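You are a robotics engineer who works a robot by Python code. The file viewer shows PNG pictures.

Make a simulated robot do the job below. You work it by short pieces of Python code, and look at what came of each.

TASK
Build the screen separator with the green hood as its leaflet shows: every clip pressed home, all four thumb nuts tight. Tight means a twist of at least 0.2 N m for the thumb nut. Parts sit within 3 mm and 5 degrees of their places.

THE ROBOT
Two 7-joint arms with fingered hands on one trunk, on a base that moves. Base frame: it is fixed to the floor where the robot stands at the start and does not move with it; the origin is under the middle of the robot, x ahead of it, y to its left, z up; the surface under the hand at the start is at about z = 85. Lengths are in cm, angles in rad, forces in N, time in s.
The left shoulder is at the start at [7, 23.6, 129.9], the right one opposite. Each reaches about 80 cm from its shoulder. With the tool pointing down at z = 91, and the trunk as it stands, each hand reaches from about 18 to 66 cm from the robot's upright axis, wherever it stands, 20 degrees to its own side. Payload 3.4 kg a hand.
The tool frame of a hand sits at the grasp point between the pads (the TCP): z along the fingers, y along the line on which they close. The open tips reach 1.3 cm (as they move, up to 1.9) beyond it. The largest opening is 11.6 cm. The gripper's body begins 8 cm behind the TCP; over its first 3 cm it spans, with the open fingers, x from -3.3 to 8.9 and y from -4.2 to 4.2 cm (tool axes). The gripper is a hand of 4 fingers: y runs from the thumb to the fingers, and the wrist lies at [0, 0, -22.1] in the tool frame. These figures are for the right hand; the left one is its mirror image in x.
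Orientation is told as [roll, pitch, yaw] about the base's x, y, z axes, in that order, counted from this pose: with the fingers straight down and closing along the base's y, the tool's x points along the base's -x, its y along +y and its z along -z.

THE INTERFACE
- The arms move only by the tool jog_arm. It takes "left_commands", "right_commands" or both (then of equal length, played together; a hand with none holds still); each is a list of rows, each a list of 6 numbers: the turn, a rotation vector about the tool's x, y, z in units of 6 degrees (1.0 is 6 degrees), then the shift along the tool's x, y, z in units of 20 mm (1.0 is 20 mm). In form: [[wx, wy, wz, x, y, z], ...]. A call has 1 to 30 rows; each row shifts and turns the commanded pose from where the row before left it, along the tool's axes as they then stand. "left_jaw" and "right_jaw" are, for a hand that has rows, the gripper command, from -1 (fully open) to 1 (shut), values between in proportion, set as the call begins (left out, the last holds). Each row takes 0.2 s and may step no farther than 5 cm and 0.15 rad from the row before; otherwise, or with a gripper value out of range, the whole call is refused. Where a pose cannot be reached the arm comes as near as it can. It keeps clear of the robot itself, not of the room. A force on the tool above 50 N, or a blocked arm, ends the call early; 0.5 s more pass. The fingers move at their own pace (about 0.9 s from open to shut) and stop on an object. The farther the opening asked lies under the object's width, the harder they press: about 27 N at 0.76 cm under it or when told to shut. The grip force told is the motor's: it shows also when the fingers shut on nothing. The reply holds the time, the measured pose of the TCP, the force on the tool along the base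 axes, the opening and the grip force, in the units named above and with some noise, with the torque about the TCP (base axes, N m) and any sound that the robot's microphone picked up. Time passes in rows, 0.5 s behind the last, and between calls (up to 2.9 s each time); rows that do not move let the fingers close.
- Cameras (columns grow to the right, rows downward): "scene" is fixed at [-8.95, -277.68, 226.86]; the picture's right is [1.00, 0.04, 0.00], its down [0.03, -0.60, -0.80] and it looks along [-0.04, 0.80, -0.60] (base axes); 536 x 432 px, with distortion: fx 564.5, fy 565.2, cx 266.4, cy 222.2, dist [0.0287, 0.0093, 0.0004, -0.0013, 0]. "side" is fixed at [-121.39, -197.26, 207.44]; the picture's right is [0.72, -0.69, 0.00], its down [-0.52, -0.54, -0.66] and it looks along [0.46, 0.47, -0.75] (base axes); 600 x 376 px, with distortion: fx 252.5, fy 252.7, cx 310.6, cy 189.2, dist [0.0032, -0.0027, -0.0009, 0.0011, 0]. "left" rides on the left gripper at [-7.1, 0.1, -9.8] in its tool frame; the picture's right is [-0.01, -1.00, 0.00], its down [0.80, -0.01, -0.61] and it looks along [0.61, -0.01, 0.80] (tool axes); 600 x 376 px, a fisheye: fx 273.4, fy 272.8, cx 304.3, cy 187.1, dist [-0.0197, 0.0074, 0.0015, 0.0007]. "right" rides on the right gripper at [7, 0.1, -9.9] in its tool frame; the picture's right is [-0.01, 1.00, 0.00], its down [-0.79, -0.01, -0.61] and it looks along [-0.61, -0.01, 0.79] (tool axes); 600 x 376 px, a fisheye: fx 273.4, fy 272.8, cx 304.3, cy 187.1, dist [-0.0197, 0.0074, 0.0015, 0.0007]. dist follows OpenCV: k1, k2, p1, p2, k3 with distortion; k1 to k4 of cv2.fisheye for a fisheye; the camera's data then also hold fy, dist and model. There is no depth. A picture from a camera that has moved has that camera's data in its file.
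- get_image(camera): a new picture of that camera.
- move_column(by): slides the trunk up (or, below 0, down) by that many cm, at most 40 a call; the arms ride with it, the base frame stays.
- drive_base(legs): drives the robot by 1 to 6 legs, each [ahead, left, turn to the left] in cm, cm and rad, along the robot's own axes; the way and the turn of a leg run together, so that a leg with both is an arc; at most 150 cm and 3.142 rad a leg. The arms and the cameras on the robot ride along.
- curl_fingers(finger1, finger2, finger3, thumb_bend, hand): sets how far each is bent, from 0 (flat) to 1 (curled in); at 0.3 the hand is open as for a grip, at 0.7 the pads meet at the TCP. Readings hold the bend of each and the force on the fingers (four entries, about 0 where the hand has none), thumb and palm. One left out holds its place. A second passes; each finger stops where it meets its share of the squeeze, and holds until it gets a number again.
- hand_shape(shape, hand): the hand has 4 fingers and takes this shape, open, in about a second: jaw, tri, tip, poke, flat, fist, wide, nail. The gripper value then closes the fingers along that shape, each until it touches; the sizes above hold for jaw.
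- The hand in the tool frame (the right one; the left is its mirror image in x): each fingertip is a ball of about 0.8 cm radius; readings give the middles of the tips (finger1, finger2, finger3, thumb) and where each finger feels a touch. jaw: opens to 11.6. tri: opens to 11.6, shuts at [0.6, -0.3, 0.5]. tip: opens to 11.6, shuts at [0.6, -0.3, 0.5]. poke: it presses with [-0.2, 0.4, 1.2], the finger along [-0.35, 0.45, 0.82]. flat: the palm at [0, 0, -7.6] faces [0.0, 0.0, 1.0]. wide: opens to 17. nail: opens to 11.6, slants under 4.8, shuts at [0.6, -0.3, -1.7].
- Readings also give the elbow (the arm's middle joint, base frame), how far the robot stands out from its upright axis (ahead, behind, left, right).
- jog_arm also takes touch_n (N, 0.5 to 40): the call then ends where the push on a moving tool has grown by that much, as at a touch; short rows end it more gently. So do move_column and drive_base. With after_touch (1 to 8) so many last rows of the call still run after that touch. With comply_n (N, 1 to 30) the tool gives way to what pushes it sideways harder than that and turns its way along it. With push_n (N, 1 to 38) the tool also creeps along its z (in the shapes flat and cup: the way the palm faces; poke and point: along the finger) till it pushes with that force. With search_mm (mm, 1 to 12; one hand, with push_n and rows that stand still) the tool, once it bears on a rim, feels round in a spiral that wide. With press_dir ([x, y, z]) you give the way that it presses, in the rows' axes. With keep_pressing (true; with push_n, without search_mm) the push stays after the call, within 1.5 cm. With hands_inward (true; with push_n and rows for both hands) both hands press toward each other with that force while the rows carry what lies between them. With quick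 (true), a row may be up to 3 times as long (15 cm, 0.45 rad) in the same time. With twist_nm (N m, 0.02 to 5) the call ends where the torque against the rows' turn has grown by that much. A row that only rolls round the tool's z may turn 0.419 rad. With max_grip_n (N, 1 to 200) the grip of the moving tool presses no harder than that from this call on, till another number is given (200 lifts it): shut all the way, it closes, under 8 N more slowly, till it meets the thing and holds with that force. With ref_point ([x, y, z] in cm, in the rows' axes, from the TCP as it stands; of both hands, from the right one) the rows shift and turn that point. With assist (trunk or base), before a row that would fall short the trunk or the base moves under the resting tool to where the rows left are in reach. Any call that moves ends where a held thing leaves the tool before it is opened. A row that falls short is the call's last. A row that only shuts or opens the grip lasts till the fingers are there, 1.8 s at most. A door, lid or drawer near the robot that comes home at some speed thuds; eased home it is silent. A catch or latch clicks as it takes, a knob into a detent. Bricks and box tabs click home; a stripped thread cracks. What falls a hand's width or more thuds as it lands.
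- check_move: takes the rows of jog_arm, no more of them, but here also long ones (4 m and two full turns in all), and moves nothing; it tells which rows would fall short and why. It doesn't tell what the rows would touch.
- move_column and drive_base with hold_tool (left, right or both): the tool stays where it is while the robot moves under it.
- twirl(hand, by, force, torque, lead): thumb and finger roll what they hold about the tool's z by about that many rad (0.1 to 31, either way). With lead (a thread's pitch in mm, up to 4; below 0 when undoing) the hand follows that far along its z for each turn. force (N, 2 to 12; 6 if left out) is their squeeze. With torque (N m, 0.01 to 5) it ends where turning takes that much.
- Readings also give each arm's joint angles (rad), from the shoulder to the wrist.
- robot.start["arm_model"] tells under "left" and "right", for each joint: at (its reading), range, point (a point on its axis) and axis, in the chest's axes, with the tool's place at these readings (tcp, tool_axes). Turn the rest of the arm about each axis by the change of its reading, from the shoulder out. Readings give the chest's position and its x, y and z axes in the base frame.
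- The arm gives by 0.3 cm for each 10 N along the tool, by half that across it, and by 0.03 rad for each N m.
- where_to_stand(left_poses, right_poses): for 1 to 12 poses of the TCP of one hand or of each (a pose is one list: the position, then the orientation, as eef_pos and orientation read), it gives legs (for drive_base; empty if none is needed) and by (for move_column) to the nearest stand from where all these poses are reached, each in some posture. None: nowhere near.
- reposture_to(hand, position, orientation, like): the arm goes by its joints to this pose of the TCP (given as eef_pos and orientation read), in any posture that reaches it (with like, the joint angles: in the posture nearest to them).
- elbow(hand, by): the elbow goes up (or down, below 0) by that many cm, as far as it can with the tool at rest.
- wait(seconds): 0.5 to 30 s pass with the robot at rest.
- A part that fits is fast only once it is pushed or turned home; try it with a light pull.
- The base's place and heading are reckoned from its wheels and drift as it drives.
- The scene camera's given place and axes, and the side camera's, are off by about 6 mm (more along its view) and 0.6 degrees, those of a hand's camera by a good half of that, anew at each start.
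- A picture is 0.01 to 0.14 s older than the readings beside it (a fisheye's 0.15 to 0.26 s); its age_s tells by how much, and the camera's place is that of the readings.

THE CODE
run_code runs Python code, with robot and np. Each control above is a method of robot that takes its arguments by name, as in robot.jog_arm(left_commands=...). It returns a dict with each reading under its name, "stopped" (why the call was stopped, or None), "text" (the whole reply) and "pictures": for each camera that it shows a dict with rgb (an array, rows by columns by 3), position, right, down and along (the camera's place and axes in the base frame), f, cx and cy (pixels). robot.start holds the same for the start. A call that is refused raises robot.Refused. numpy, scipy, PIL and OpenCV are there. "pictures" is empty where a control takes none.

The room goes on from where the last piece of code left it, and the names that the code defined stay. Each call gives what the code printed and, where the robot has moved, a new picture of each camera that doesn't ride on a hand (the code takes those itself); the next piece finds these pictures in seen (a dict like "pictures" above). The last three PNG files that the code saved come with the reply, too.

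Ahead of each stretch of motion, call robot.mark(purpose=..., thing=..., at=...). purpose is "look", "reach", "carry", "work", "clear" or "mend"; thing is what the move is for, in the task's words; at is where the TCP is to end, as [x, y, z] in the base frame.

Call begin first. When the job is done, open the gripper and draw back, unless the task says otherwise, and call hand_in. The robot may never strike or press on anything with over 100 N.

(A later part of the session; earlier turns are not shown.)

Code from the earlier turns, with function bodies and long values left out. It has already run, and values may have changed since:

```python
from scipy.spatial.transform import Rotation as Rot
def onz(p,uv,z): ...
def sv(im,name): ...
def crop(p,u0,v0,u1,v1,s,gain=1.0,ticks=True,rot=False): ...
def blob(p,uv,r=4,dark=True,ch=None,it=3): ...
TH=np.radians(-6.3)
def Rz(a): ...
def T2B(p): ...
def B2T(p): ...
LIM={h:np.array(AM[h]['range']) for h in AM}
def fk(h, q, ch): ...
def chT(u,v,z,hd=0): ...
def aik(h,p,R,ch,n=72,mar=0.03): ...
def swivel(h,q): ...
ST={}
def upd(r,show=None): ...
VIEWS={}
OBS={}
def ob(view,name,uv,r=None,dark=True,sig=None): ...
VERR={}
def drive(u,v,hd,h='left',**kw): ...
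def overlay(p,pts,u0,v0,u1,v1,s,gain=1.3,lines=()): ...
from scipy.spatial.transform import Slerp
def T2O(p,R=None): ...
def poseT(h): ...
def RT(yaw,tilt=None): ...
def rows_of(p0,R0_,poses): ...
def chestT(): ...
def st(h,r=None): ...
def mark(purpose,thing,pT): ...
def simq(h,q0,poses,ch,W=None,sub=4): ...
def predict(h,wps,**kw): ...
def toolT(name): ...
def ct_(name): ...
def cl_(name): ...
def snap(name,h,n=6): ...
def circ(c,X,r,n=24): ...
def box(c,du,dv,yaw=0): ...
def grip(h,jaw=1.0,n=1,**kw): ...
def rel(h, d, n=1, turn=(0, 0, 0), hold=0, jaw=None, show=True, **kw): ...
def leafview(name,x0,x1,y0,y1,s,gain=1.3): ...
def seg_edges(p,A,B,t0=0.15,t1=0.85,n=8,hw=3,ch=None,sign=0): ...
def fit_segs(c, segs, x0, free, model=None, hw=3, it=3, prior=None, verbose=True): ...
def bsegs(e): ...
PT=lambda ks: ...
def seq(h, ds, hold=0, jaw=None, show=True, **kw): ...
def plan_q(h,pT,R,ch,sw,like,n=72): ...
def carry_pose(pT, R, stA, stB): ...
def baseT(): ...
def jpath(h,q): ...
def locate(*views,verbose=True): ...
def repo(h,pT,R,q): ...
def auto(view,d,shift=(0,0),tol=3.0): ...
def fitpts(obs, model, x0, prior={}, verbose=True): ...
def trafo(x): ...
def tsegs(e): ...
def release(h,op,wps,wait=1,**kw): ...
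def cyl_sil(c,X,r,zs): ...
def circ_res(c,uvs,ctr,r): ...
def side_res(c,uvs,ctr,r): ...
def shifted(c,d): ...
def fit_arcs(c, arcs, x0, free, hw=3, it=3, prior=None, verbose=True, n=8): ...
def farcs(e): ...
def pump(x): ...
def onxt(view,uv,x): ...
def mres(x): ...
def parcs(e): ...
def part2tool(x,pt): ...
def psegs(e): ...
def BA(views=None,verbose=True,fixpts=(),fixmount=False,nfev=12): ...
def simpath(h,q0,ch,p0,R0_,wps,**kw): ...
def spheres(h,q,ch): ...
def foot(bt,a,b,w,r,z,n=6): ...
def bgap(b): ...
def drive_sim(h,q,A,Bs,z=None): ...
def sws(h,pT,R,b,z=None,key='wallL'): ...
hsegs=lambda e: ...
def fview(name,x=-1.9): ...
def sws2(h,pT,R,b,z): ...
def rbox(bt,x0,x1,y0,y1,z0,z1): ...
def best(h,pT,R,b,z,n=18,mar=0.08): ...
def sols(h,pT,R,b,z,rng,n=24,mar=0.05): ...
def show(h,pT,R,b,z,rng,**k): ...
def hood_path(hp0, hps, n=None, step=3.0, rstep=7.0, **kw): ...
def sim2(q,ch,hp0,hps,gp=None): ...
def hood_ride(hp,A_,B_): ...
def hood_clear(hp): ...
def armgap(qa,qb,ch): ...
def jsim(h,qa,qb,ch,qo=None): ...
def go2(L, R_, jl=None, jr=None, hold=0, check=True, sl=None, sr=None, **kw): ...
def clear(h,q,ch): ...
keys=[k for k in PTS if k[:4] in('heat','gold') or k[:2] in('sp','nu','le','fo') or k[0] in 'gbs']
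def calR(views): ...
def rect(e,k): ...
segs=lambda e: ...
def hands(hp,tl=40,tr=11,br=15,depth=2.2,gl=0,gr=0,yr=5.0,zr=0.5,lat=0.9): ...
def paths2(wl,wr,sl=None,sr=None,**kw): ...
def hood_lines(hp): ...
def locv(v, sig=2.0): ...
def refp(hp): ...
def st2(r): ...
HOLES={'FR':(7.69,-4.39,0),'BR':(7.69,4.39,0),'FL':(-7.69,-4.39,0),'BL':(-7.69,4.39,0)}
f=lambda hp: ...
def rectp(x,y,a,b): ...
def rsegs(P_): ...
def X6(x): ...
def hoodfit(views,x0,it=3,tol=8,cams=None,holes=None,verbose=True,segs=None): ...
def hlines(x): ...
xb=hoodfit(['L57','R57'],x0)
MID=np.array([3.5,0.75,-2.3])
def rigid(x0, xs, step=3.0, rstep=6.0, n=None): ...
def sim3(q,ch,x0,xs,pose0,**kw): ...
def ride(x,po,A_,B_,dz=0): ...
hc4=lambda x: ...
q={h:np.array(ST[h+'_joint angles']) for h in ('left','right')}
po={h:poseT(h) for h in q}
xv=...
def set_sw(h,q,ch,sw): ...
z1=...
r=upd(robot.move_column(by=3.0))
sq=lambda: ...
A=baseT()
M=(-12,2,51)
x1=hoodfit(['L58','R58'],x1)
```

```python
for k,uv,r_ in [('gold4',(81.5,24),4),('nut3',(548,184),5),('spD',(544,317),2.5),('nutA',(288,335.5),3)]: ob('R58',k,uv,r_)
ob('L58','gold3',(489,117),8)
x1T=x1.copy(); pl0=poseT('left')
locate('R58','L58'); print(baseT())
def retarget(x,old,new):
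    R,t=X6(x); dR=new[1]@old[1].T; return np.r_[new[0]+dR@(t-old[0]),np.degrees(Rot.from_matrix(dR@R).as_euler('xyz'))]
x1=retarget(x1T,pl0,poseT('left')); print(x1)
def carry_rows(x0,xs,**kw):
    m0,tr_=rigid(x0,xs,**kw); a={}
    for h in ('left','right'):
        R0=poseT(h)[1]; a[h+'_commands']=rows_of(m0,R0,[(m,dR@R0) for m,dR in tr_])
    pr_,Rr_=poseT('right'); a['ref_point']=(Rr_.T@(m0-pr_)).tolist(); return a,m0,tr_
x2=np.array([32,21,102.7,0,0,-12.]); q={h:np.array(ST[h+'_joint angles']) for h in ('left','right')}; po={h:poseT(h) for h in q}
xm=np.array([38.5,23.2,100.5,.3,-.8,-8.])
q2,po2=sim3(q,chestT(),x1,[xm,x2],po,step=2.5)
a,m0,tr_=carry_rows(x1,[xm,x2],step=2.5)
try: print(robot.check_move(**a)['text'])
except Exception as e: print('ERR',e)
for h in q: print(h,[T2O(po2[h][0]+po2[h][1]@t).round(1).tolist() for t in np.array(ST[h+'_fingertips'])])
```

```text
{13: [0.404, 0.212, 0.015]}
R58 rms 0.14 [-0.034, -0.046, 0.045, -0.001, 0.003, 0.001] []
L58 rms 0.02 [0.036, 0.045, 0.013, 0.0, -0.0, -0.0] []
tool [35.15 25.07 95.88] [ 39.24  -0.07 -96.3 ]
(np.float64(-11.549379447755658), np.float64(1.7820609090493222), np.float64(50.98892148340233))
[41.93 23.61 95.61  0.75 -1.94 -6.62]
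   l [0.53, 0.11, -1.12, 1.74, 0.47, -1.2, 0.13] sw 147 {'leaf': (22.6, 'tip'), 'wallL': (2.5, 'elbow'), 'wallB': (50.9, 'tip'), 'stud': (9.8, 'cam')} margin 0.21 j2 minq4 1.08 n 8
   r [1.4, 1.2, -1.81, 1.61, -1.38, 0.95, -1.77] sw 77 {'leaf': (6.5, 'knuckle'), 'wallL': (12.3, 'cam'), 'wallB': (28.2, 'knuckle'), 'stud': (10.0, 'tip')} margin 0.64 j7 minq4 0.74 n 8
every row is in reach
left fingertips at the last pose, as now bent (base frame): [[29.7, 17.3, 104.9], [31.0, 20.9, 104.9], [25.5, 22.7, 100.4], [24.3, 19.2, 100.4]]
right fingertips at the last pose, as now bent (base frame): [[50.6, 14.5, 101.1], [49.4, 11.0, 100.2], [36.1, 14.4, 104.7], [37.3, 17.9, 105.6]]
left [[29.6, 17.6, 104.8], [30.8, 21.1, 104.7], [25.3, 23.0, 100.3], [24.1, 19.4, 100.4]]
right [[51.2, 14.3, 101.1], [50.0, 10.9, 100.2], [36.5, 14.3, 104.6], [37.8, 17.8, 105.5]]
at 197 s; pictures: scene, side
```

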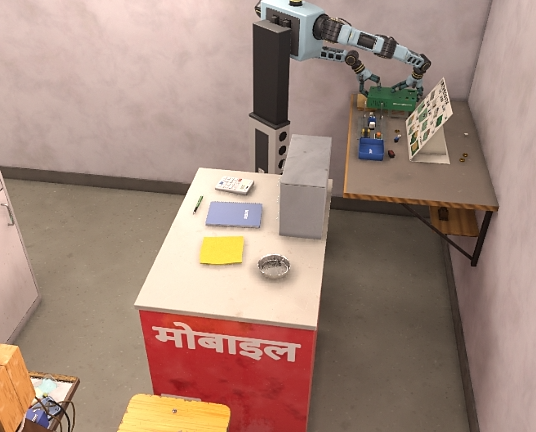

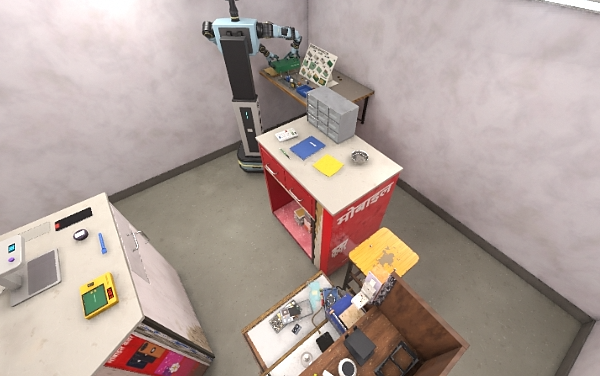

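```python
r=upd(robot.jog_arm(**a,push_n=16,hands_inward=True)); st2(r); print(sq())
snap('R59','right'); snap('L59','left'); OBS['R59']={}; OBS['L59']={}
x2=hoodfit(['L59','R59'],retarget(x1,po['right'],poseT('right')))
sv(overlay(ct_('R59'),PT(keys),0,0,600,376,2,1.2,lines=hlines(x2)),'a.png'); sv(overlay(ct_('L59'),PT(keys),0,0,600,376,2,1.2,lines=hlines(x2)),'b.png')
```

```text
left t 199.8 T [ 24.71  23.02 103.42] rpyT [  38.16   -0.8  -101.65] F [-1.22 -0.76  0.2 ] M [ 0.01  0.02 -0.02] open 5.96 gf 0.1 ff [0.1, 0.0, 0.0, 0.0, 0.0, 0.1]
    q [ 0.5   0.13 -1.11  1.78  0.46 -1.19  0.13] sw 148 elbT [-17.75  34.07 114.7 ] {'leaf': (33.4, 'tip'), 'wallL': (2.6, 'elbow'), 'wallB': (61.1, 'tip'), 'stud': (13.5, 'tip')} chestT [-11.73   1.96 138.12] hd 51.0
right t 199.8 T [ 44.66  19.04 102.18] rpyT [ -12.83   14.09 -101.82] F [-0.45 -0.46 -1.  ] M [ 0.   -0.02  0.01] open 11.59 gf 0.1 ff [0.1, 0.0, 0.1, 0.0, 0.0, 0.1]
    q [ 1.37  1.19 -1.78  1.57 -1.35  0.97 -1.82] sw 78 elbT [ 37.19 -13.22 135.09] {'leaf': (10.7, 'tip'), 'wallL': (16.2, 'cam'), 'wallB': (37.4, 'knuckle'), 'stud': (9.9, 'tip')} chestT [-11.73   1.96 138.12] hd 51.0
    STOPPED: stopped in row 8 (left hand): the held thing left the tool; the commanded pose is now the measured one
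     ["left joints allow a turn about the tool's z of: [5.411, -1.222]", "right joints allow a turn about the tool's z of: [4.887, -1.047]", 'stops so far: 1', 'stopped in row 8 (left hand): the held thing left the tool; the commanded pose is now the measured one']
   left [[-1.91, 3.86, 0.45], [1.96, 3.74, 0.39], [1.99, -3.77, 0.35], [-1.91, -3.78, 0.37]]
   right [[1.87, 3.8, 0.44], [-1.87, 3.8, 0.54], [-1.94, -9.27, -1.08], [1.92, -9.14, -1.06]]
(0.1, 0.2)
['L59', 'R59'] hood [32.336, 20.243, 102.813, -4.367, 0.341, -15.339] {'L59BL': [-0.1, -0.2], 'L59FR': [-1.0, 1.1], 'R59FL': [0.1, -0.0]} [-0.0, 0.1, -0.3, 0.3, 0.1, -0.3, -0.2, -0.4, -0.3, -0.6, -0.9, 0.1, -0.6, 0.6, 0.1, -0.3, -0.2, 0.0, 0.1, 0.4]
at 200 s; pictures: scene, side, a.png, b.png
```

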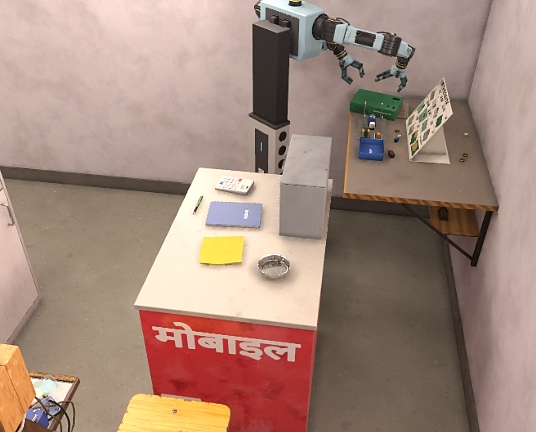

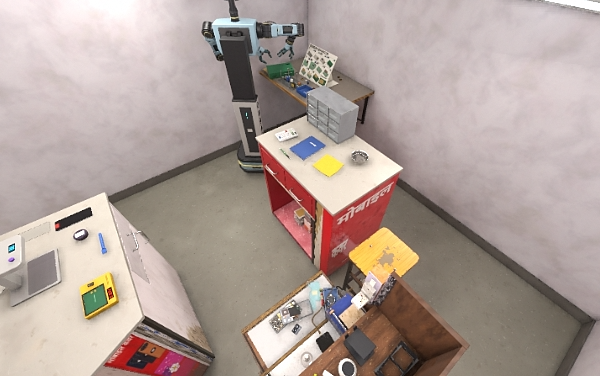

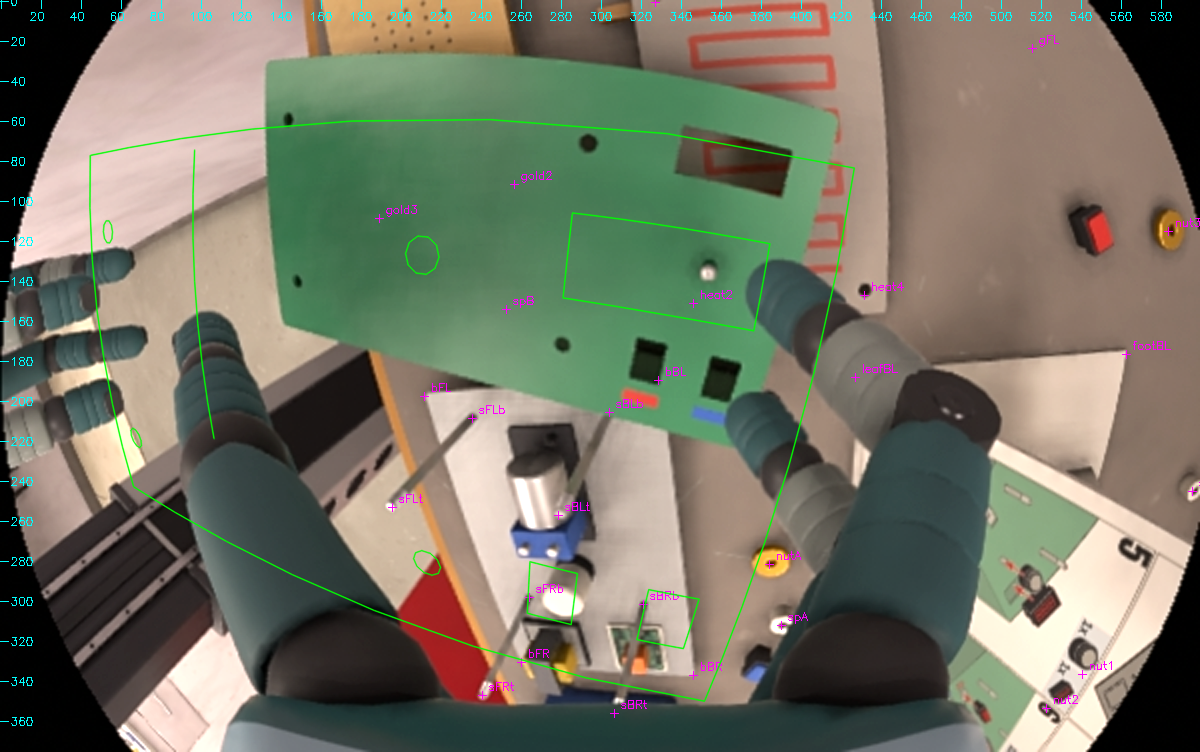

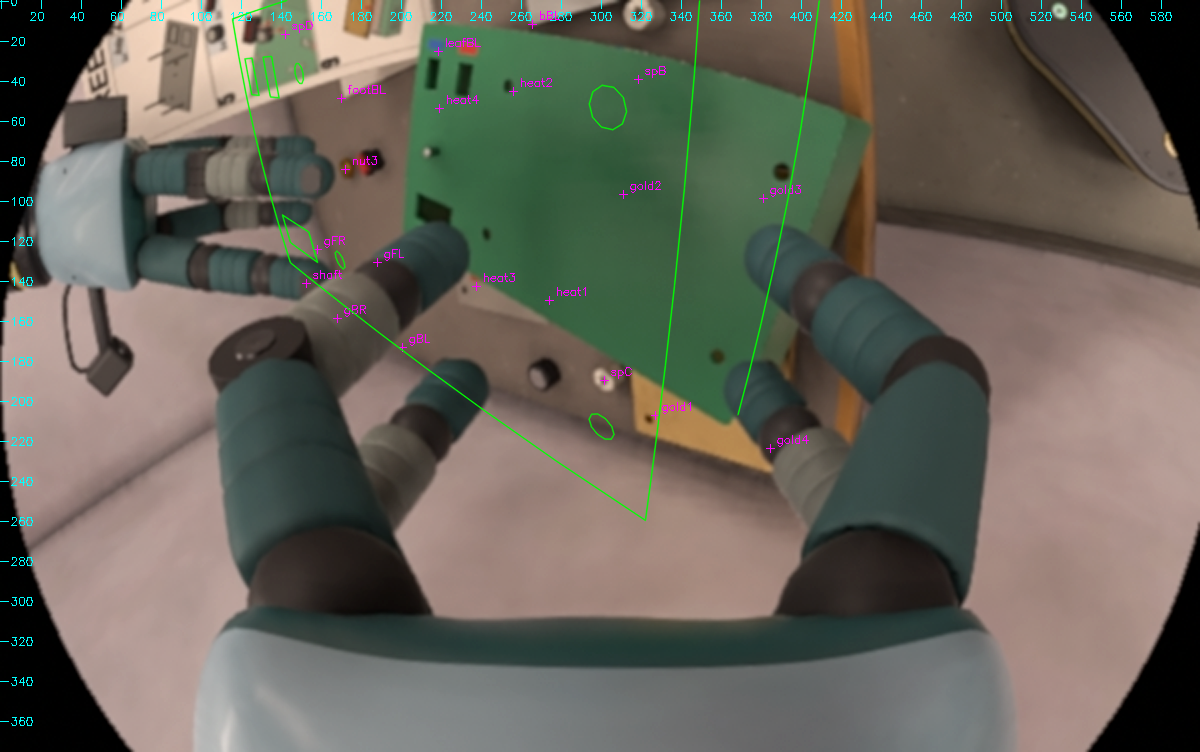

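```python
print(r['text'])
for h in q: print(h,'expected',po2[h][0],'got',poseT(h)[0])
print('dist before',np.linalg.norm(po['left'][0]-po['right'][0]),'now',np.linalg.norm(poseT('left')[0]-poseT('right')[0]))
snap('R60','right'); snap('L60','left'); OBS['R60']={}; OBS['L60']={}
sv(overlay(ct_('R60'),PT(keys),0,0,600,376,2,1.2),'a.png'); sv(overlay(ct_('L60'),PT(keys),0,0,600,376,2,1.2),'b.png')
sc=robot.get_image(camera='scene')['pictures']['scene']; sv(crop(sc,335,70,445,170,9,1.2),'c.png')
```

```text
time: 199.8
left_eef_pos: [26.98, 20.15, 103.42]
left_orientation: [0.666, -0.014, -1.899]
left_force: [-1.3, -0.6, 0.2]
left_moment: [0.01, 0.02, -0.02]
left_opening: 5.96
left_gripper_force: 0.1
left_shape: wide
left_bend: [0.5, 0.5, 0.49, 0.49]
left_finger forces: [0.1, 0.0, 0.0, 0.0, 0.0, 0.1]
left_fingertips: [[-1.91, 3.86, 0.45], [1.96, 3.74, 0.39], [1.99, -3.77, 0.35], [-1.91, -3.78, 0.37]]
left_joint angles: [0.504, 0.134, -1.114, 1.777, 0.463, -1.194, 0.127]
left_elbow: [-13.77, 36.41, 114.7]
right_eef_pos: [46.28, 13.72, 102.18]
right_orientation: [-0.224, 0.246, -1.902]
right_force: [-0.5, -0.4, -1.0]
right_moment: [0.0, -0.02, 0.01]
right_opening: 11.59
right_gripper_force: 0.1
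right_shape: fingers
right_bend: [0.49, 0.49, 0.0, 0.0]
right_finger forces: [0.1, 0.0, 0.1, 0.0, 0.0, 0.1]
right_fingertips: [[1.87, 3.8, 0.44], [-1.87, 3.8, 0.54], [-1.94, -9.27, -1.08], [1.92, -9.14, -1.06]]
right_joint angles: [1.372, 1.19, -1.778, 1.567, -1.354, 0.969, -1.817]
right_elbow: [34.85, -17.36, 135.09]
left joints allow a turn about the tool's z of: [5.411, -1.222]
right joints allow a turn about the tool's z of: [4.887, -1.047]
trunk travel left (down, up): [-88.8, 5.2]
robot x, y, heading: [-11.64, 3.61, 0.765]
stands out: [56.5, 26.3, 30.8, 54.4]
chest position: [-11.8, 3.8, 138.12]
chest axes: [[0.7222, 0.6917, -0.0024], [-0.6917, 0.7222, 0.0015], [0.0028, 0.0005, 1.0]]
stops so far: 1
stopped in row 8 (left hand): the held thing left the tool; the commanded pose is now the measured one
left expected [ 25.42  23.17 103.23] got [ 24.71  23.02 103.42]
right expected [ 44.05  19.14 102.15] got [ 44.66  19.04 102.18]
dist before 19.085389699977316 now 20.38068938971398
at 200 s; pictures: a.png, b.png, c.png
```

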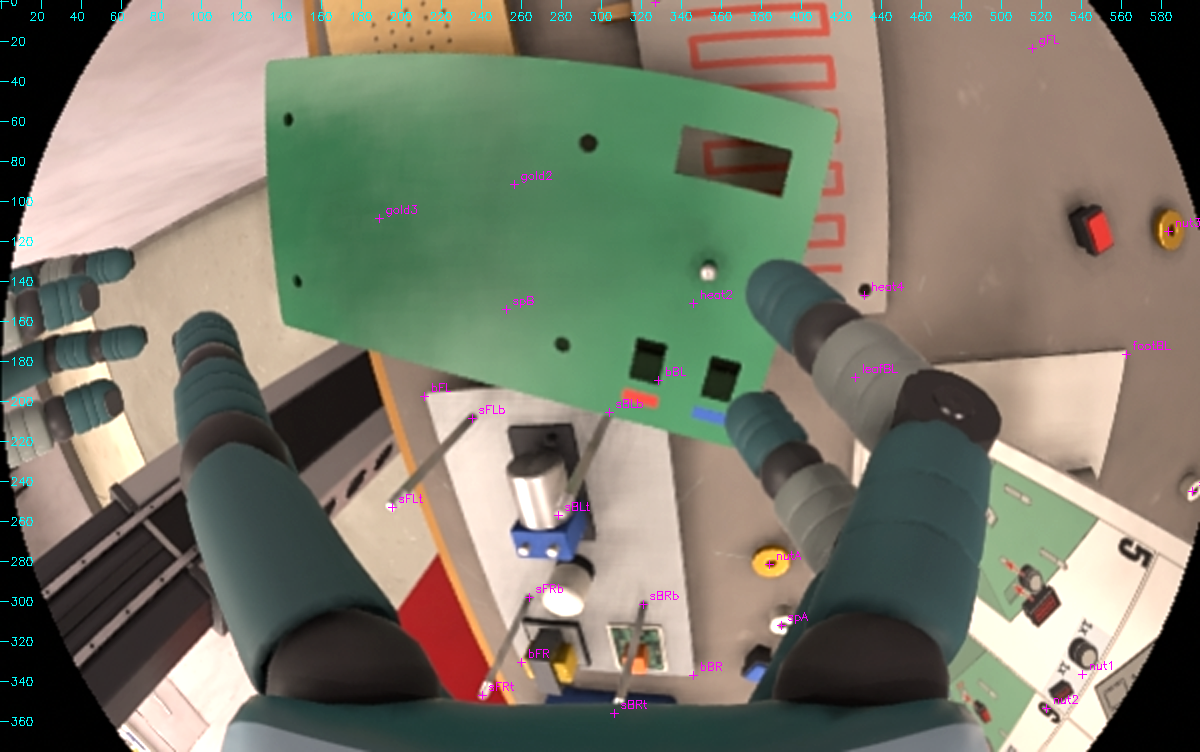

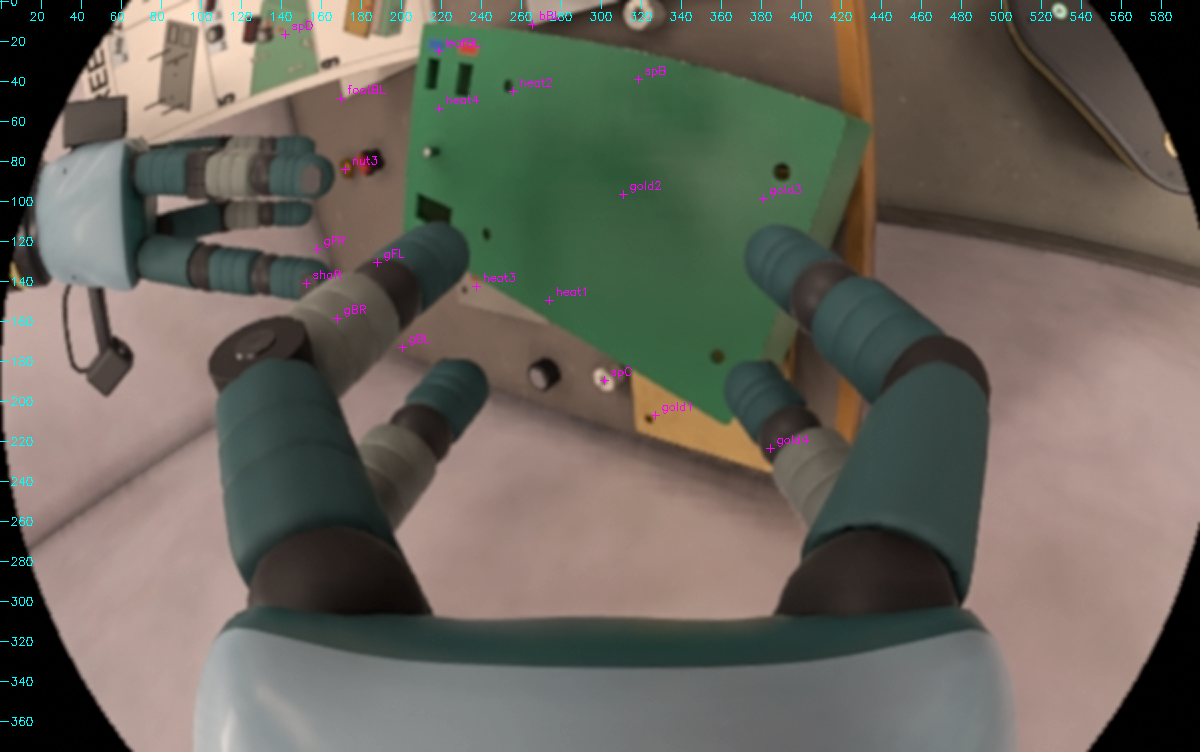

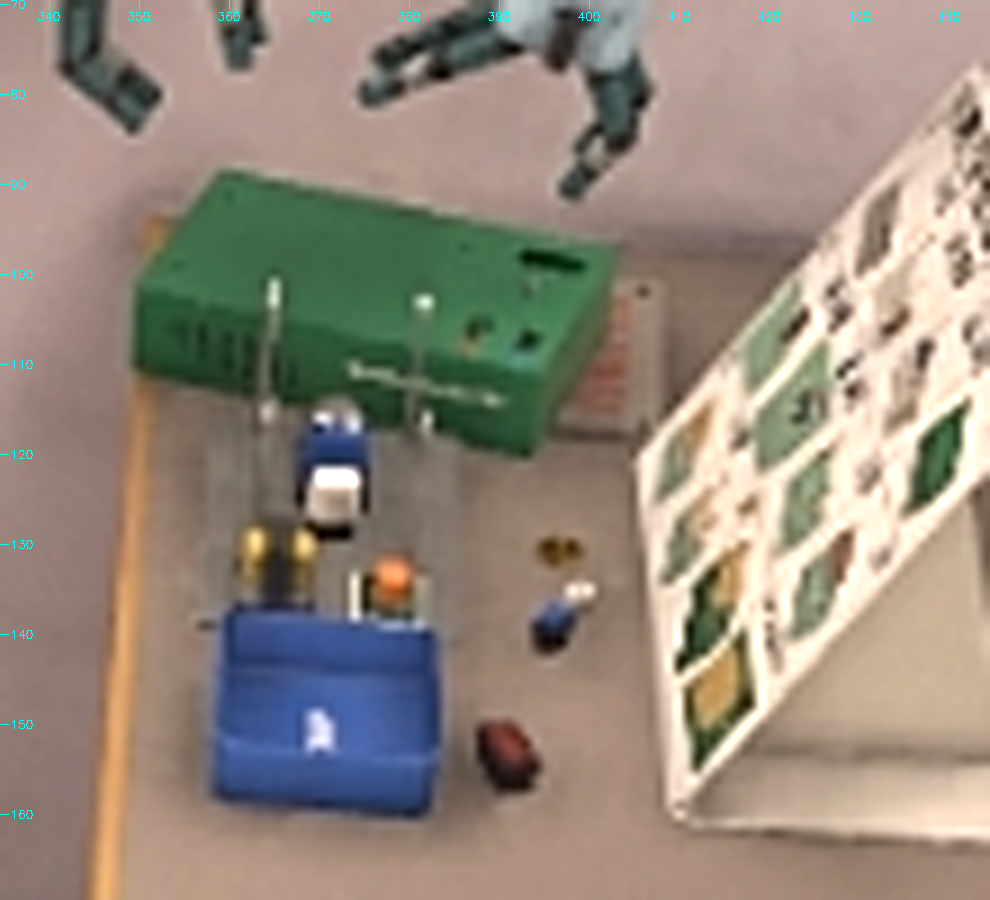

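```python
for k,uv,r_ in [('nut3',(585.5,114),4),('nutA',(384.5,281),4),('spA',(390.5,312),2.6)]: ob('R60',k,uv,r_)
ob('L60','spC',(302,189.5),2.5); ob('L60','nut3',(172.5,84),2)
locate('R60','L60')
cR,cL=ct_('R60'),ct_('L60')
o=[(cR,'BL',blob(VIEWS['R60']['p'],(144,59.5),5)),(cR,'FL',blob(VIEWS['R60']['p'],(148.5,140.5),4.5)),(cR,'BR',blob(VIEWS['R60']['p'],(294,71.5),7)),(cR,'FR',blob(VIEWS['R60']['p'],(281,172),6)),
   (cL,'FL',blob(VIEWS['L60']['p'],(390.5,86),6.5)),(cL,'BL',blob(VIEWS['L60']['p'],(358.5,178),5.5)),(cL,'FR',blob(VIEWS['L60']['p'],(254,43),4.5)),(cL,'BR',blob(VIEWS['L60']['p'],(243,117),4))]
xd=fitpts(o,lambda x:{k:X6(x)[0]@v+x[:3] for k,v in HOLES.items()},[33,22,92.3,0,0,-15])
HB2={'left':{'FL':6.5,'BL':5.5,'FR':4.5,'BR':4},'right':{'BR':7,'FR':6,'BL':5,'FL':4.5}}
xd=hoodfit(['L60','R60'],xd,holes=HB2)
R,t=X6(xd); print('rim corners',[(R@[a_,b_,-5.9]+t).round(1).tolist() for a_ in(-9.5,16.5) for b_ in(-7.5,7.5)])
print('white thing',[onz(cL,(318.5,6),z_).round(1).tolist() for z_ in (86.3,89,95.6)])
sv(overlay(cR,PT(keys),0,0,600,376,2,1.2,lines=hlines(xd)),'a.png'); sv(overlay(cL,PT(keys),200,0,460,260,4,1.3,lines=hlines(xd)),'b.png')
```

```text
moved L60 nut3 (172.5, 84) [174.77  86.41]
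{13: [-0.0081, 0.1103, 0.0127]}
R60 rms 0.10 [0.185, -0.006, -0.101, 0.001, 0.0, 0.004] []
L60 rms 0.58 [-0.195, 0.005, 0.152, -0.001, -0.006, -0.006] []
tool [ 24.04  22.9  103.52] [  38.46   -0.82 -102.04]
x [33.728, 22.96, 91.884, 7.755, -0.466, -19.084] 
sd [0.031, 0.023, 0.037, 0.522, 0.303, 0.15] 
res [0.2, 0.5, 0.4, -0.2, -1.1, 1.0, -0.4, 0.1, -3.1, 0.5, -1.0, -1.3, 0.3, 2.3, 1.3, 0.9]
['L60', 'R60'] hood [33.792, 23.001, 91.956, 7.219, -0.262, -18.973] {'L60BL': [-1.8, -0.8], 'L60FR': [-0.6, 2.9], 'L60BR': [1.0, 1.4], 'R60BR': [-0.4, 0.1], 'R60FR': [-0.0, -0.1], 'R60BL': [0.1, -0.0], 'R60FL': [-0.1, -0.2]} [0.0, 0.6, -1.5, -0.5, 0.1, -0.0, -0.7, -0.2, -0.2, 0.1, -0.1, 0.2, -0.2, 0.1, -0.2, 0.0, -0.2, 0.0, -0.1, -0.0]
rim corners [[22.7, 19.7, 85.1], [27.5, 33.8, 87.0], [47.2, 11.3, 85.2], [52.1, 25.4, 87.1]]
white thing [[34.0, 13.1, 86.3], [32.1, 13.6, 89.0], [27.6, 14.8, 95.6]]
at 200 s; pictures: a.png, b.png
```

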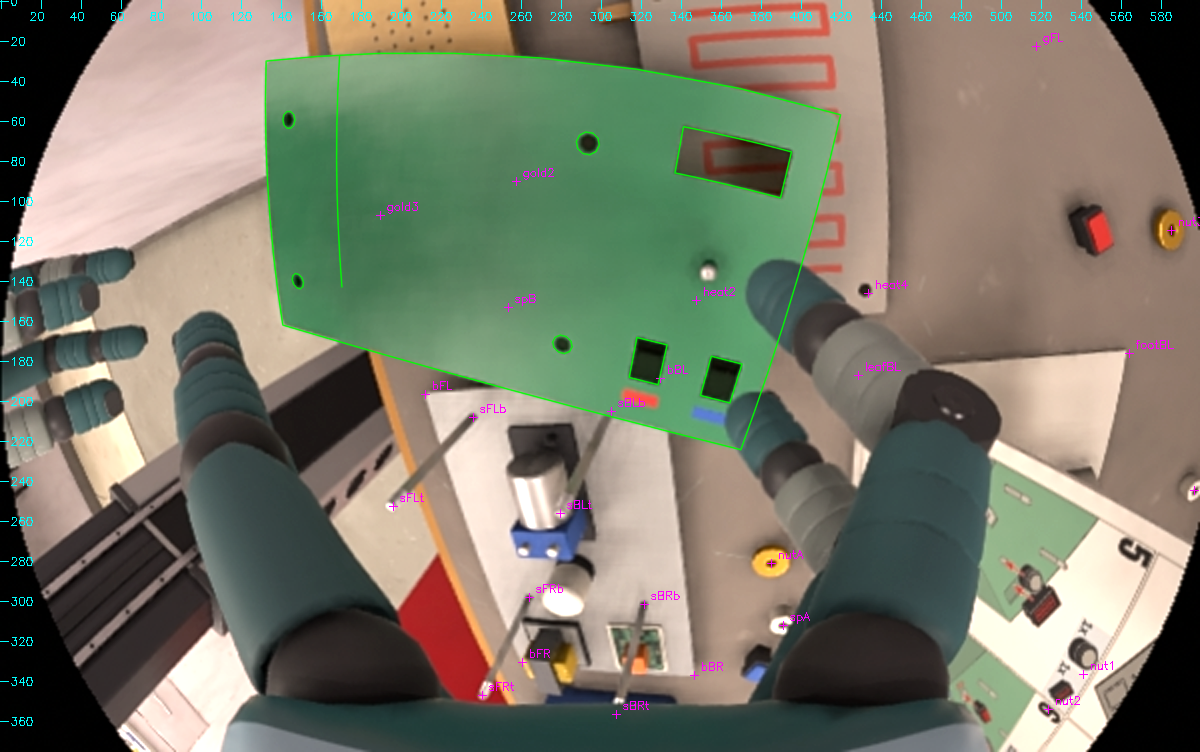

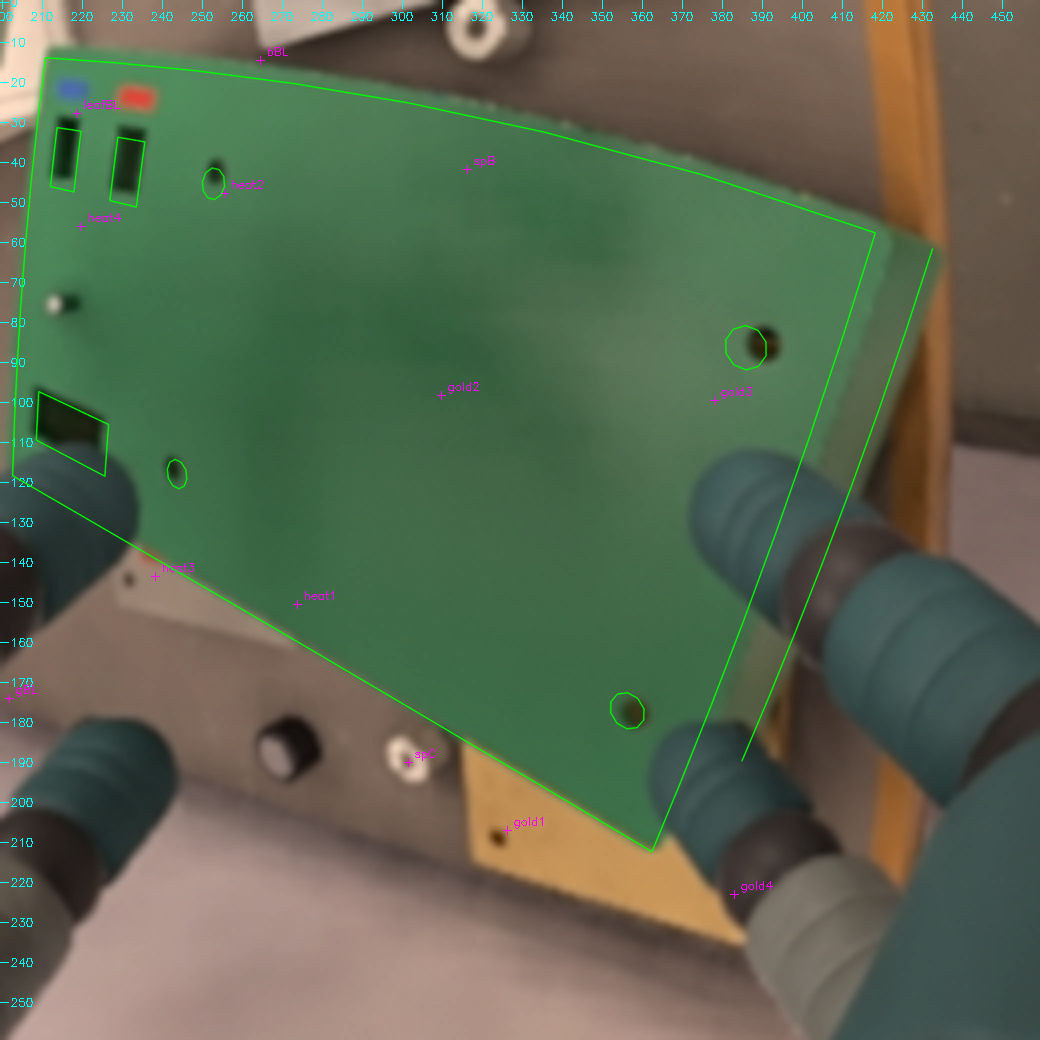

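```python
OBS['L60'].pop('nut3'); VERR.pop('L60',None); VERR.pop('R60',None)
for k,uv in [('sFLb',(236.7,208.3)),('sBRb',(321.3,301.6))]: pass
locate('R60','L60'); cR,cL=ct_('R60'),ct_('L60')
xr=hoodfit(['R60'],xd,holes=HB2); xl=hoodfit(['L60'],xd,holes=HB2); xd=hoodfit(['L60','R60'],xr,holes=HB2)
print('spB',onz(cL,blob(VIEWS['L60']['p'],(318.3,6.7),3.5),86.28))
sv(overlay(cR,PT(['bFL','bBL','bBR','bFR','sFLb','sFLt','sBLb','sBLt','sFRb','sFRt','sBRb','sBRt','nutA','spA']),180,180,420,360,5,1.2),'a.png')
def hands6(x,tl=40,tr=11,br=15,depth=2.4,gl=0,gr=0,yr=4.9,zr=0.45,lat=0.8,roll=None):
    # contact points from the true pose; hand orientations from the hood's yaw plus an optional roll
    R,t=X6(x); Rh=Rz(np.radians(x[5]))@Rot.from_rotvec([np.radians(x[3] if roll is None else roll),0,0]).as_matrix(); Ry=lambda a:Rot.from_rotvec([0,np.radians(a),0]).as_matrix(); Rx=lambda a:Rot.from_rotvec([np.radians(a),0,0]).as_matrix()
    Rl=Rh@Ry(-tl)@RT(-90); Rr=Rh@Rx(br)@Ry(tr)@RT(-90)
    return {'left':(t+R@[-9.5-.78-gl,lat,-depth-.2]-Rl@[0,-3.8,.4],Rl),'right':(t+R@[16.52+.78+gr,lat,-depth]-Rr@[0,yr,zr],Rr)}
for br,tr in [(8,13),(5,15)]:
    D=hands6(xd,br=br,tr=tr,gl=.6,gr=.6); R,t=X6(xd)
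    print(D['left'][0],D['right'][0],'idle',[(R.T@(D['right'][0]+D['right'][1]@tp-t)).round(1).tolist() for tp in [(-1.94,-9.27,-1.08),(1.92,-9.14,-1.06)]])
ql=set_sw('left',np.array(ST['left_joint angles']),chestT(),180); print(ql,swivel('left',ql),B2T(fk('left',ql,chestT())[2][3]),B2T(fk('left',ST['left_joint angles'],chestT())[2][3]))
```

```text
{13: [0.2627, 0.1292, 0.0156]}
R60 rms 0.08 [0.002, -0.02, -0.087, 0.0, 0.002, 0.0] []
L60 rms 0.02 [-0.0, 0.02, 0.013, 0.0, -0.0, 0.0] []
tool [ 24.45  22.95 103.39] [  38.11   -0.83 -101.53]
['R60'] hood [33.839, 23.03, 92.001, 7.011, -0.181, -18.97] {'R60BR': [-0.3, -0.1], 'R60FR': [0.1, -0.1], 'R60BL': [0.1, -0.0], 'R60FL': [-0.2, -0.1]} [-0.4, -0.1, -0.2, -0.5, -0.0, -0.2, -0.1, -0.0, 0.4, -0.2, -0.1, -0.1, 0.1, -0.1, 0.1, 0.1, -0.1]
['L60'] hood [33.663, 22.906, 92.074, 7.934, -0.205, -19.078] {'L60FL': [-0.0, -0.0], 'L60BL': [0.1, -0.0], 'L60FR': [0.1, -0.1], 'L60BR': [0.2, -0.0]} [0.3, -0.2, -0.2]
['L60', 'R60'] hood [33.818, 23.015, 91.956, 7.277, -0.237, -18.963] {'L60FL': [-1.5, 0.8], 'L60BL': [-0.3, -0.2], 'L60FR': [-0.3, 1.1], 'L60BR': [0.6, 0.6], 'R60BR': [-0.5, 0.2], 'R60FR': [0.1, -0.1], 'R60BL': [0.2, 0.2], 'R60FL': [0.2, -0.1]} [0.0, -0.0, -1.0, -0.6, 0.2, 0.1, -0.8, -0.1, -0.3, 0.0, -0.0, 0.2, -0.3, 0.1, -0.1, -0.1, -0.2, -0.2, -0.2, 0.1]
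spB [34.28 13.3  86.28]
[26.3  26.42 92.16] [46.56 19.37 91.24] idle [[4.5, -1.8, 2.0], [4.6, 2.1, 2.5]]
[26.3  26.42 92.16] [46.63 19.39 91.41] idle [[4.6, -1.6, 2.6], [4.8, 2.3, 2.9]]
[ 0.14 -0.13 -0.78  1.78  0.2  -1.33 -0.29] 179.893615885913 [-18.06  22.75 111.85] [-17.83  33.77 114.75]
at 200 s; pictures: a.png
```

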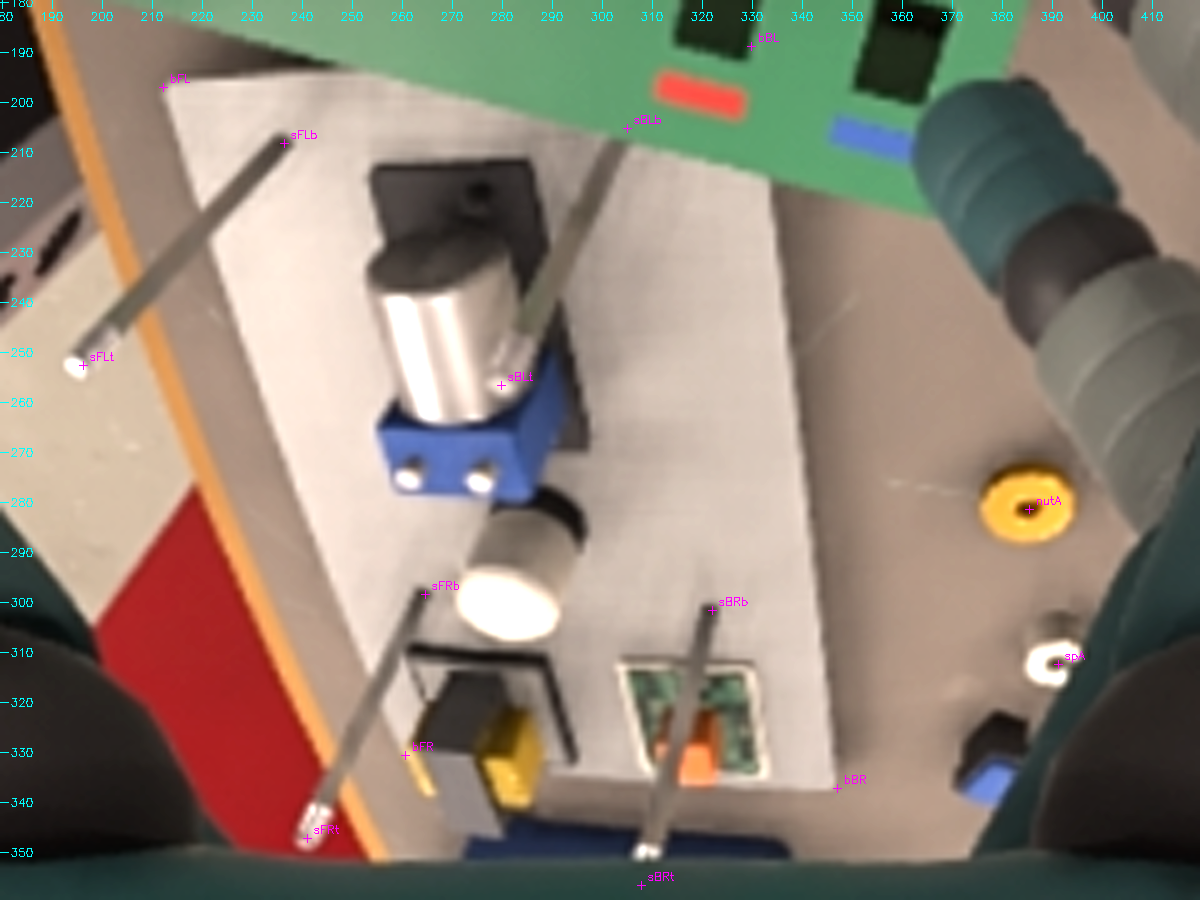

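```python
D=hands6(xd,br=8,tr=13,gl=.7,gr=.7)
mark('mend','green hood',D['left'][0])
upd(robot.curl_fingers(finger1=0.42,finger2=0.42,hand='right'),'right'); print(ST['right_fingertips'],ST['right_bend'])
upd(robot.elbow(hand='left',by=-3.0),'left')
dz=10.5; sl,sr=toolT('L60'),toolT('R60')
wl=[(D['left'][0]+[0,0,dz],D['left'][1])]; wr=[(D['right'][0]+[0,0,dz],D['right'][1])]
predict('left',wl); predict('right',wr)
```

```text
right t 201.6 T [ 44.56  19.02 101.97] rpyT [ -12.83   14.09 -101.78] F [ 0.17  1.03 -0.3 ] M [-0.02  0.03  0.01] open 12.66 gf 0.0 ff [0.0, 0.0, 0.0, 0.0, 0.0, 0.0]
    q [ 1.37  1.19 -1.78  1.56 -1.35  0.97 -1.82] sw 78 elbT [ 36.98 -13.54 134.98] {'leaf': (10.6, 'tip'), 'wallL': (16.4, 'cam'), 'wallB': (37.5, 'knuckle'), 'stud': (9.7, 'tip')} chestT [-11.86   1.82 138.11] hd 51.0
     ['left_mean force: [0.06, 0.03, 0.11]', 'right_mean force: [-0.02, 0.13, -0.06]', 'stops so far: 1']
[[1.88, 4.89, 0.43], [-1.85, 4.8, 0.54], [-1.94, -9.27, -1.08], [1.92, -9.14, -1.06]] [0.42, 0.42, 0.0, 0.0]
left t 202.7 T [ 24.55  22.99 103.32] rpyT [  38.16   -0.92 -101.61] F [ 0.01 -0.91  0.2 ] M [ 0.   -0.01  0.01] open 5.96 gf 0.1 ff [0.0, 0.1, 0.1, 0.0, 0.1, 0.0]
    q [ 0.24 -0.04 -0.87  1.77  0.29 -1.3  -0.16] sw 170 elbT [-18.26  26.55 112.09] {'leaf': (33.5, 'tip'), 'wallL': (10.2, 'elbow'), 'wallB': (61.2, 'tip'), 'stud': (13.6, 'tip')} chestT [-11.86   1.82 138.17] hd 51.0
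     ['stops so far: 1']
pred q [ 0.33  0.01 -0.86  1.69  0.37 -1.18 -0.35] sw 164 {'leaf': (33.0, 'tip'), 'wallL': (7.5, 'elbow'), 'wallB': (59.6, 'tip'), 'stud': (13.9, 'tip')}
pred q [ 1.36  1.18 -1.77  1.51 -1.34  0.92 -1.75] sw 77 {'leaf': (9.0, 'tip'), 'wallL': (16.8, 'cam'), 'wallB': (35.5, 'knuckle'), 'stud': (10.2, 'tip')}
at 203 s; pictures: scene, side
```

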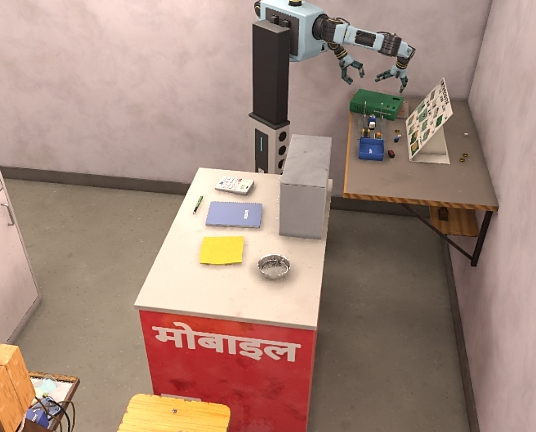

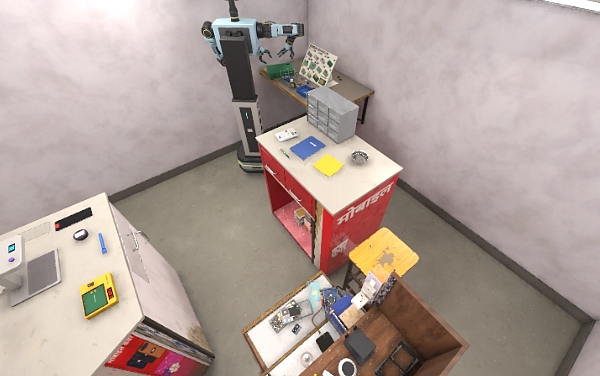

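```python
L,R_=paths2(wl,wr,step=2.0); go2(L,R_,hold=2)
snap('R61','right'); snap('L61','left'); OBS['R61']={}; OBS['L61']={}
def tips_in_hood(v,x,dz=0):
    P_,R=toolT(v); Rh,t=X6(x); return [(Rh.T@(P_+R@tp+[0,0,dz]-t)).round(2).tolist() for tp in VIEWS[v]['tips']]
xr=hoodfit(['R61'],xd,holes=HB2); xl=hoodfit(['L61'],xd,holes=HB2)
TL=tips_in_hood('L61',xl,-dz); TR=tips_in_hood('R61',xr,-dz); print(TL,TR)
ok=max(TL[2][0],TL[3][0])<-10.6 and min(TR[0][0],TR[1][0])>17.6 and min(TR[2][2],TR[3][2])>1.2
print(ok)
if ok:
    r=upd(robot.move_column(by=-dz)); st2(r)
    snap('R62','right'); snap('L62','left'); OBS['R62']={}; OBS['L62']={}
    xr=hoodfit(['R62'],xr); xl=hoodfit(['L62'],xl); print(tips_in_hood('L62',xl),tips_in_hood('R62',xr))
    sv(overlay(ct_('R62'),{},0,0,600,376,2,1.2,lines=hlines(xr)),'a.png'); sv(overlay(ct_('L62'),{},0,0,600,376,2,1.2,lines=hlines(xl)),'b.png')
```

```text
left t 203.8 T [ 26.26  26.47 102.71] rpyT [  40.11    7.28 -108.77] F [-0.27 -0.24 -0.5 ] M [-0.01 -0.03 -0.02] open 5.96 gf 0.0 ff [0.0, 0.0, 0.1, 0.0, 0.1, 0.0]
    q [ 0.33  0.01 -0.86  1.69  0.37 -1.18 -0.35] sw 164 elbT [-18.04  29.02 112.92] {'leaf': (33.0, 'tip'), 'wallL': (7.5, 'elbow'), 'wallB': (59.5, 'tip'), 'stud': (15.0, 'tip')} chestT [-11.87   1.8  138.17] hd 51.0
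right t 203.8 T [ 46.57  19.24 101.87] rpyT [ -12.89   15.81 -109.18] F [-0.3  -0.04 -0.3 ] M [-0.    0.01 -0.02] open 12.66 gf 0.1 ff [0.1, 0.0, 0.0, 0.0, 0.0, 0.0]
    q [ 1.35  1.19 -1.77  1.52 -1.35  0.91 -1.75] sw 77 elbT [ 37.52 -13.43 134.78] {'leaf': (9.0, 'tip'), 'wallL': (16.9, 'cam'), 'wallB': (35.5, 'knuckle'), 'stud': (10.2, 'tip')} chestT [-11.87   1.8  138.17] hd 51.0
     ['left_mean force: [0.02, 0.28, 0.03]', 'right_mean force: [0.68, -0.1, 0.43]', "left joints allow a turn about the tool's z of: [5.236, -0.524]", "right joints allow a turn about the tool's z of: [4.712, -1.222]", 'stops so far: 1']
['R61'] hood [33.767, 23.074, 91.96, 7.652, -0.452, -19.377] {'R61BR': [-0.1, -0.2], 'R61FR': [-0.0, -0.0], 'R61BL': [-0.0, -0.1], 'R61FL': [-0.1, -0.0]} [-0.4, -0.1, -0.2, -0.3, -0.0, -0.1, 0.3, 0.0, 0.2, -0.1, 0.0, -0.1, 0.1, 0.5, -0.1, -0.4, 0.0]
['L61'] hood [33.674, 22.919, 92.042, 7.494, -0.304, -19.071] {'L61FL': [0.3, -0.0], 'L61BL': [-2.1, -0.3], 'L61FR': [-0.0, -0.0], 'L61BR': [0.6, 0.2]} [0.1, -0.3, 0.1]
[[-4.93, -0.98, 2.22], [-5.08, 2.89, 2.17], [-10.88, 2.87, -2.6], [-10.85, -1.03, -2.61]] [[17.96, 2.57, -2.03], [17.85, -1.11, -2.64], [4.54, -1.89, 2.13], [4.66, 1.94, 2.63]]
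True
left t 205.4 T [26.34 26.52 92.39] rpyT [  40.11    7.16 -108.72] F [-0.52 -0.67  0.1 ] M [0.03 0.01 0.  ] open 5.96 gf 0.1 ff [0.0, 0.0, 0.0, 0.1, 0.0, 0.1]
    q [ 0.33  0.01 -0.86  1.69  0.37 -1.18 -0.35] sw 164 elbT [-18.13  28.69 102.34] {'leaf': (28.4, 'tip'), 'wallL': (7.6, 'elbow'), 'wallB': (59.3, 'tip'), 'stud': (12.1, 'tip')} chestT [-11.69   1.89 127.83] hd 51.0
right t 205.4 T [46.46 19.28 91.49] rpyT [ -12.89   15.81 -109.06] F [ 0.25  0.43 -0.3 ] M [ 0.01 -0.04  0.  ] open 12.66 gf 0.0 ff [0.0, 0.1, 0.1, 0.1, 0.0, 0.2]
    q [ 1.36  1.19 -1.78  1.52 -1.35  0.9  -1.74] sw 77 elbT [ 37.44 -13.21 124.69] {'leaf': (4.6, 'tip'), 'wallL': (16.8, 'cam'), 'wallB': (35.4, 'knuckle'), 'stud': (5.8, 'knuckle')} chestT [-11.69   1.89 127.83] hd 51.0
     ['stops so far: 1']
   left [[-1.91, 3.86, 0.45], [1.96, 3.74, 0.39], [1.99, -3.77, 0.35], [-1.91, -3.78, 0.37]]
   right [[1.88, 4.89, 0.43], [-1.85, 4.8, 0.54], [-1.94, -9.27, -1.08], [1.92, -9.14, -1.06]]
['R62'] hood [33.751, 22.993, 91.216, 6.774, -1.112, -19.147] {'R62BR': [-0.3, 0.1], 'R62FR': [-1.2, 2.5], 'R62BL': [1.3, -0.5], 'R62FL': [-0.0, 0.1]} [-0.3, 0.4, -0.3, -0.3, -1.0, -1.6, 0.9, -0.7, 0.6, -1.4, 0.3, 1.2, 0.6, 1.3, -0.2, 0.1, -0.6]
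['L62'] hood [33.749, 22.931, 91.564, 7.689, -0.214, -19.241] {'L62FL': [-0.0, -0.0], 'L62BL': [0.5, 0.2], 'L62FR': [0.1, -0.4]} [0.2, -0.0, -0.5]
[[-4.96, -0.85, 2.79], [-5.12, 3.02, 2.73], [-10.91, 2.97, -2.05], [-10.87, -0.93, -2.04]] [[17.96, 2.8, -1.33], [17.83, -0.87, -2.0], [4.57, -1.68, 2.9], [4.71, 2.14, 3.46]]
at 205 s; pictures: scene, side, a.png, b.png
```

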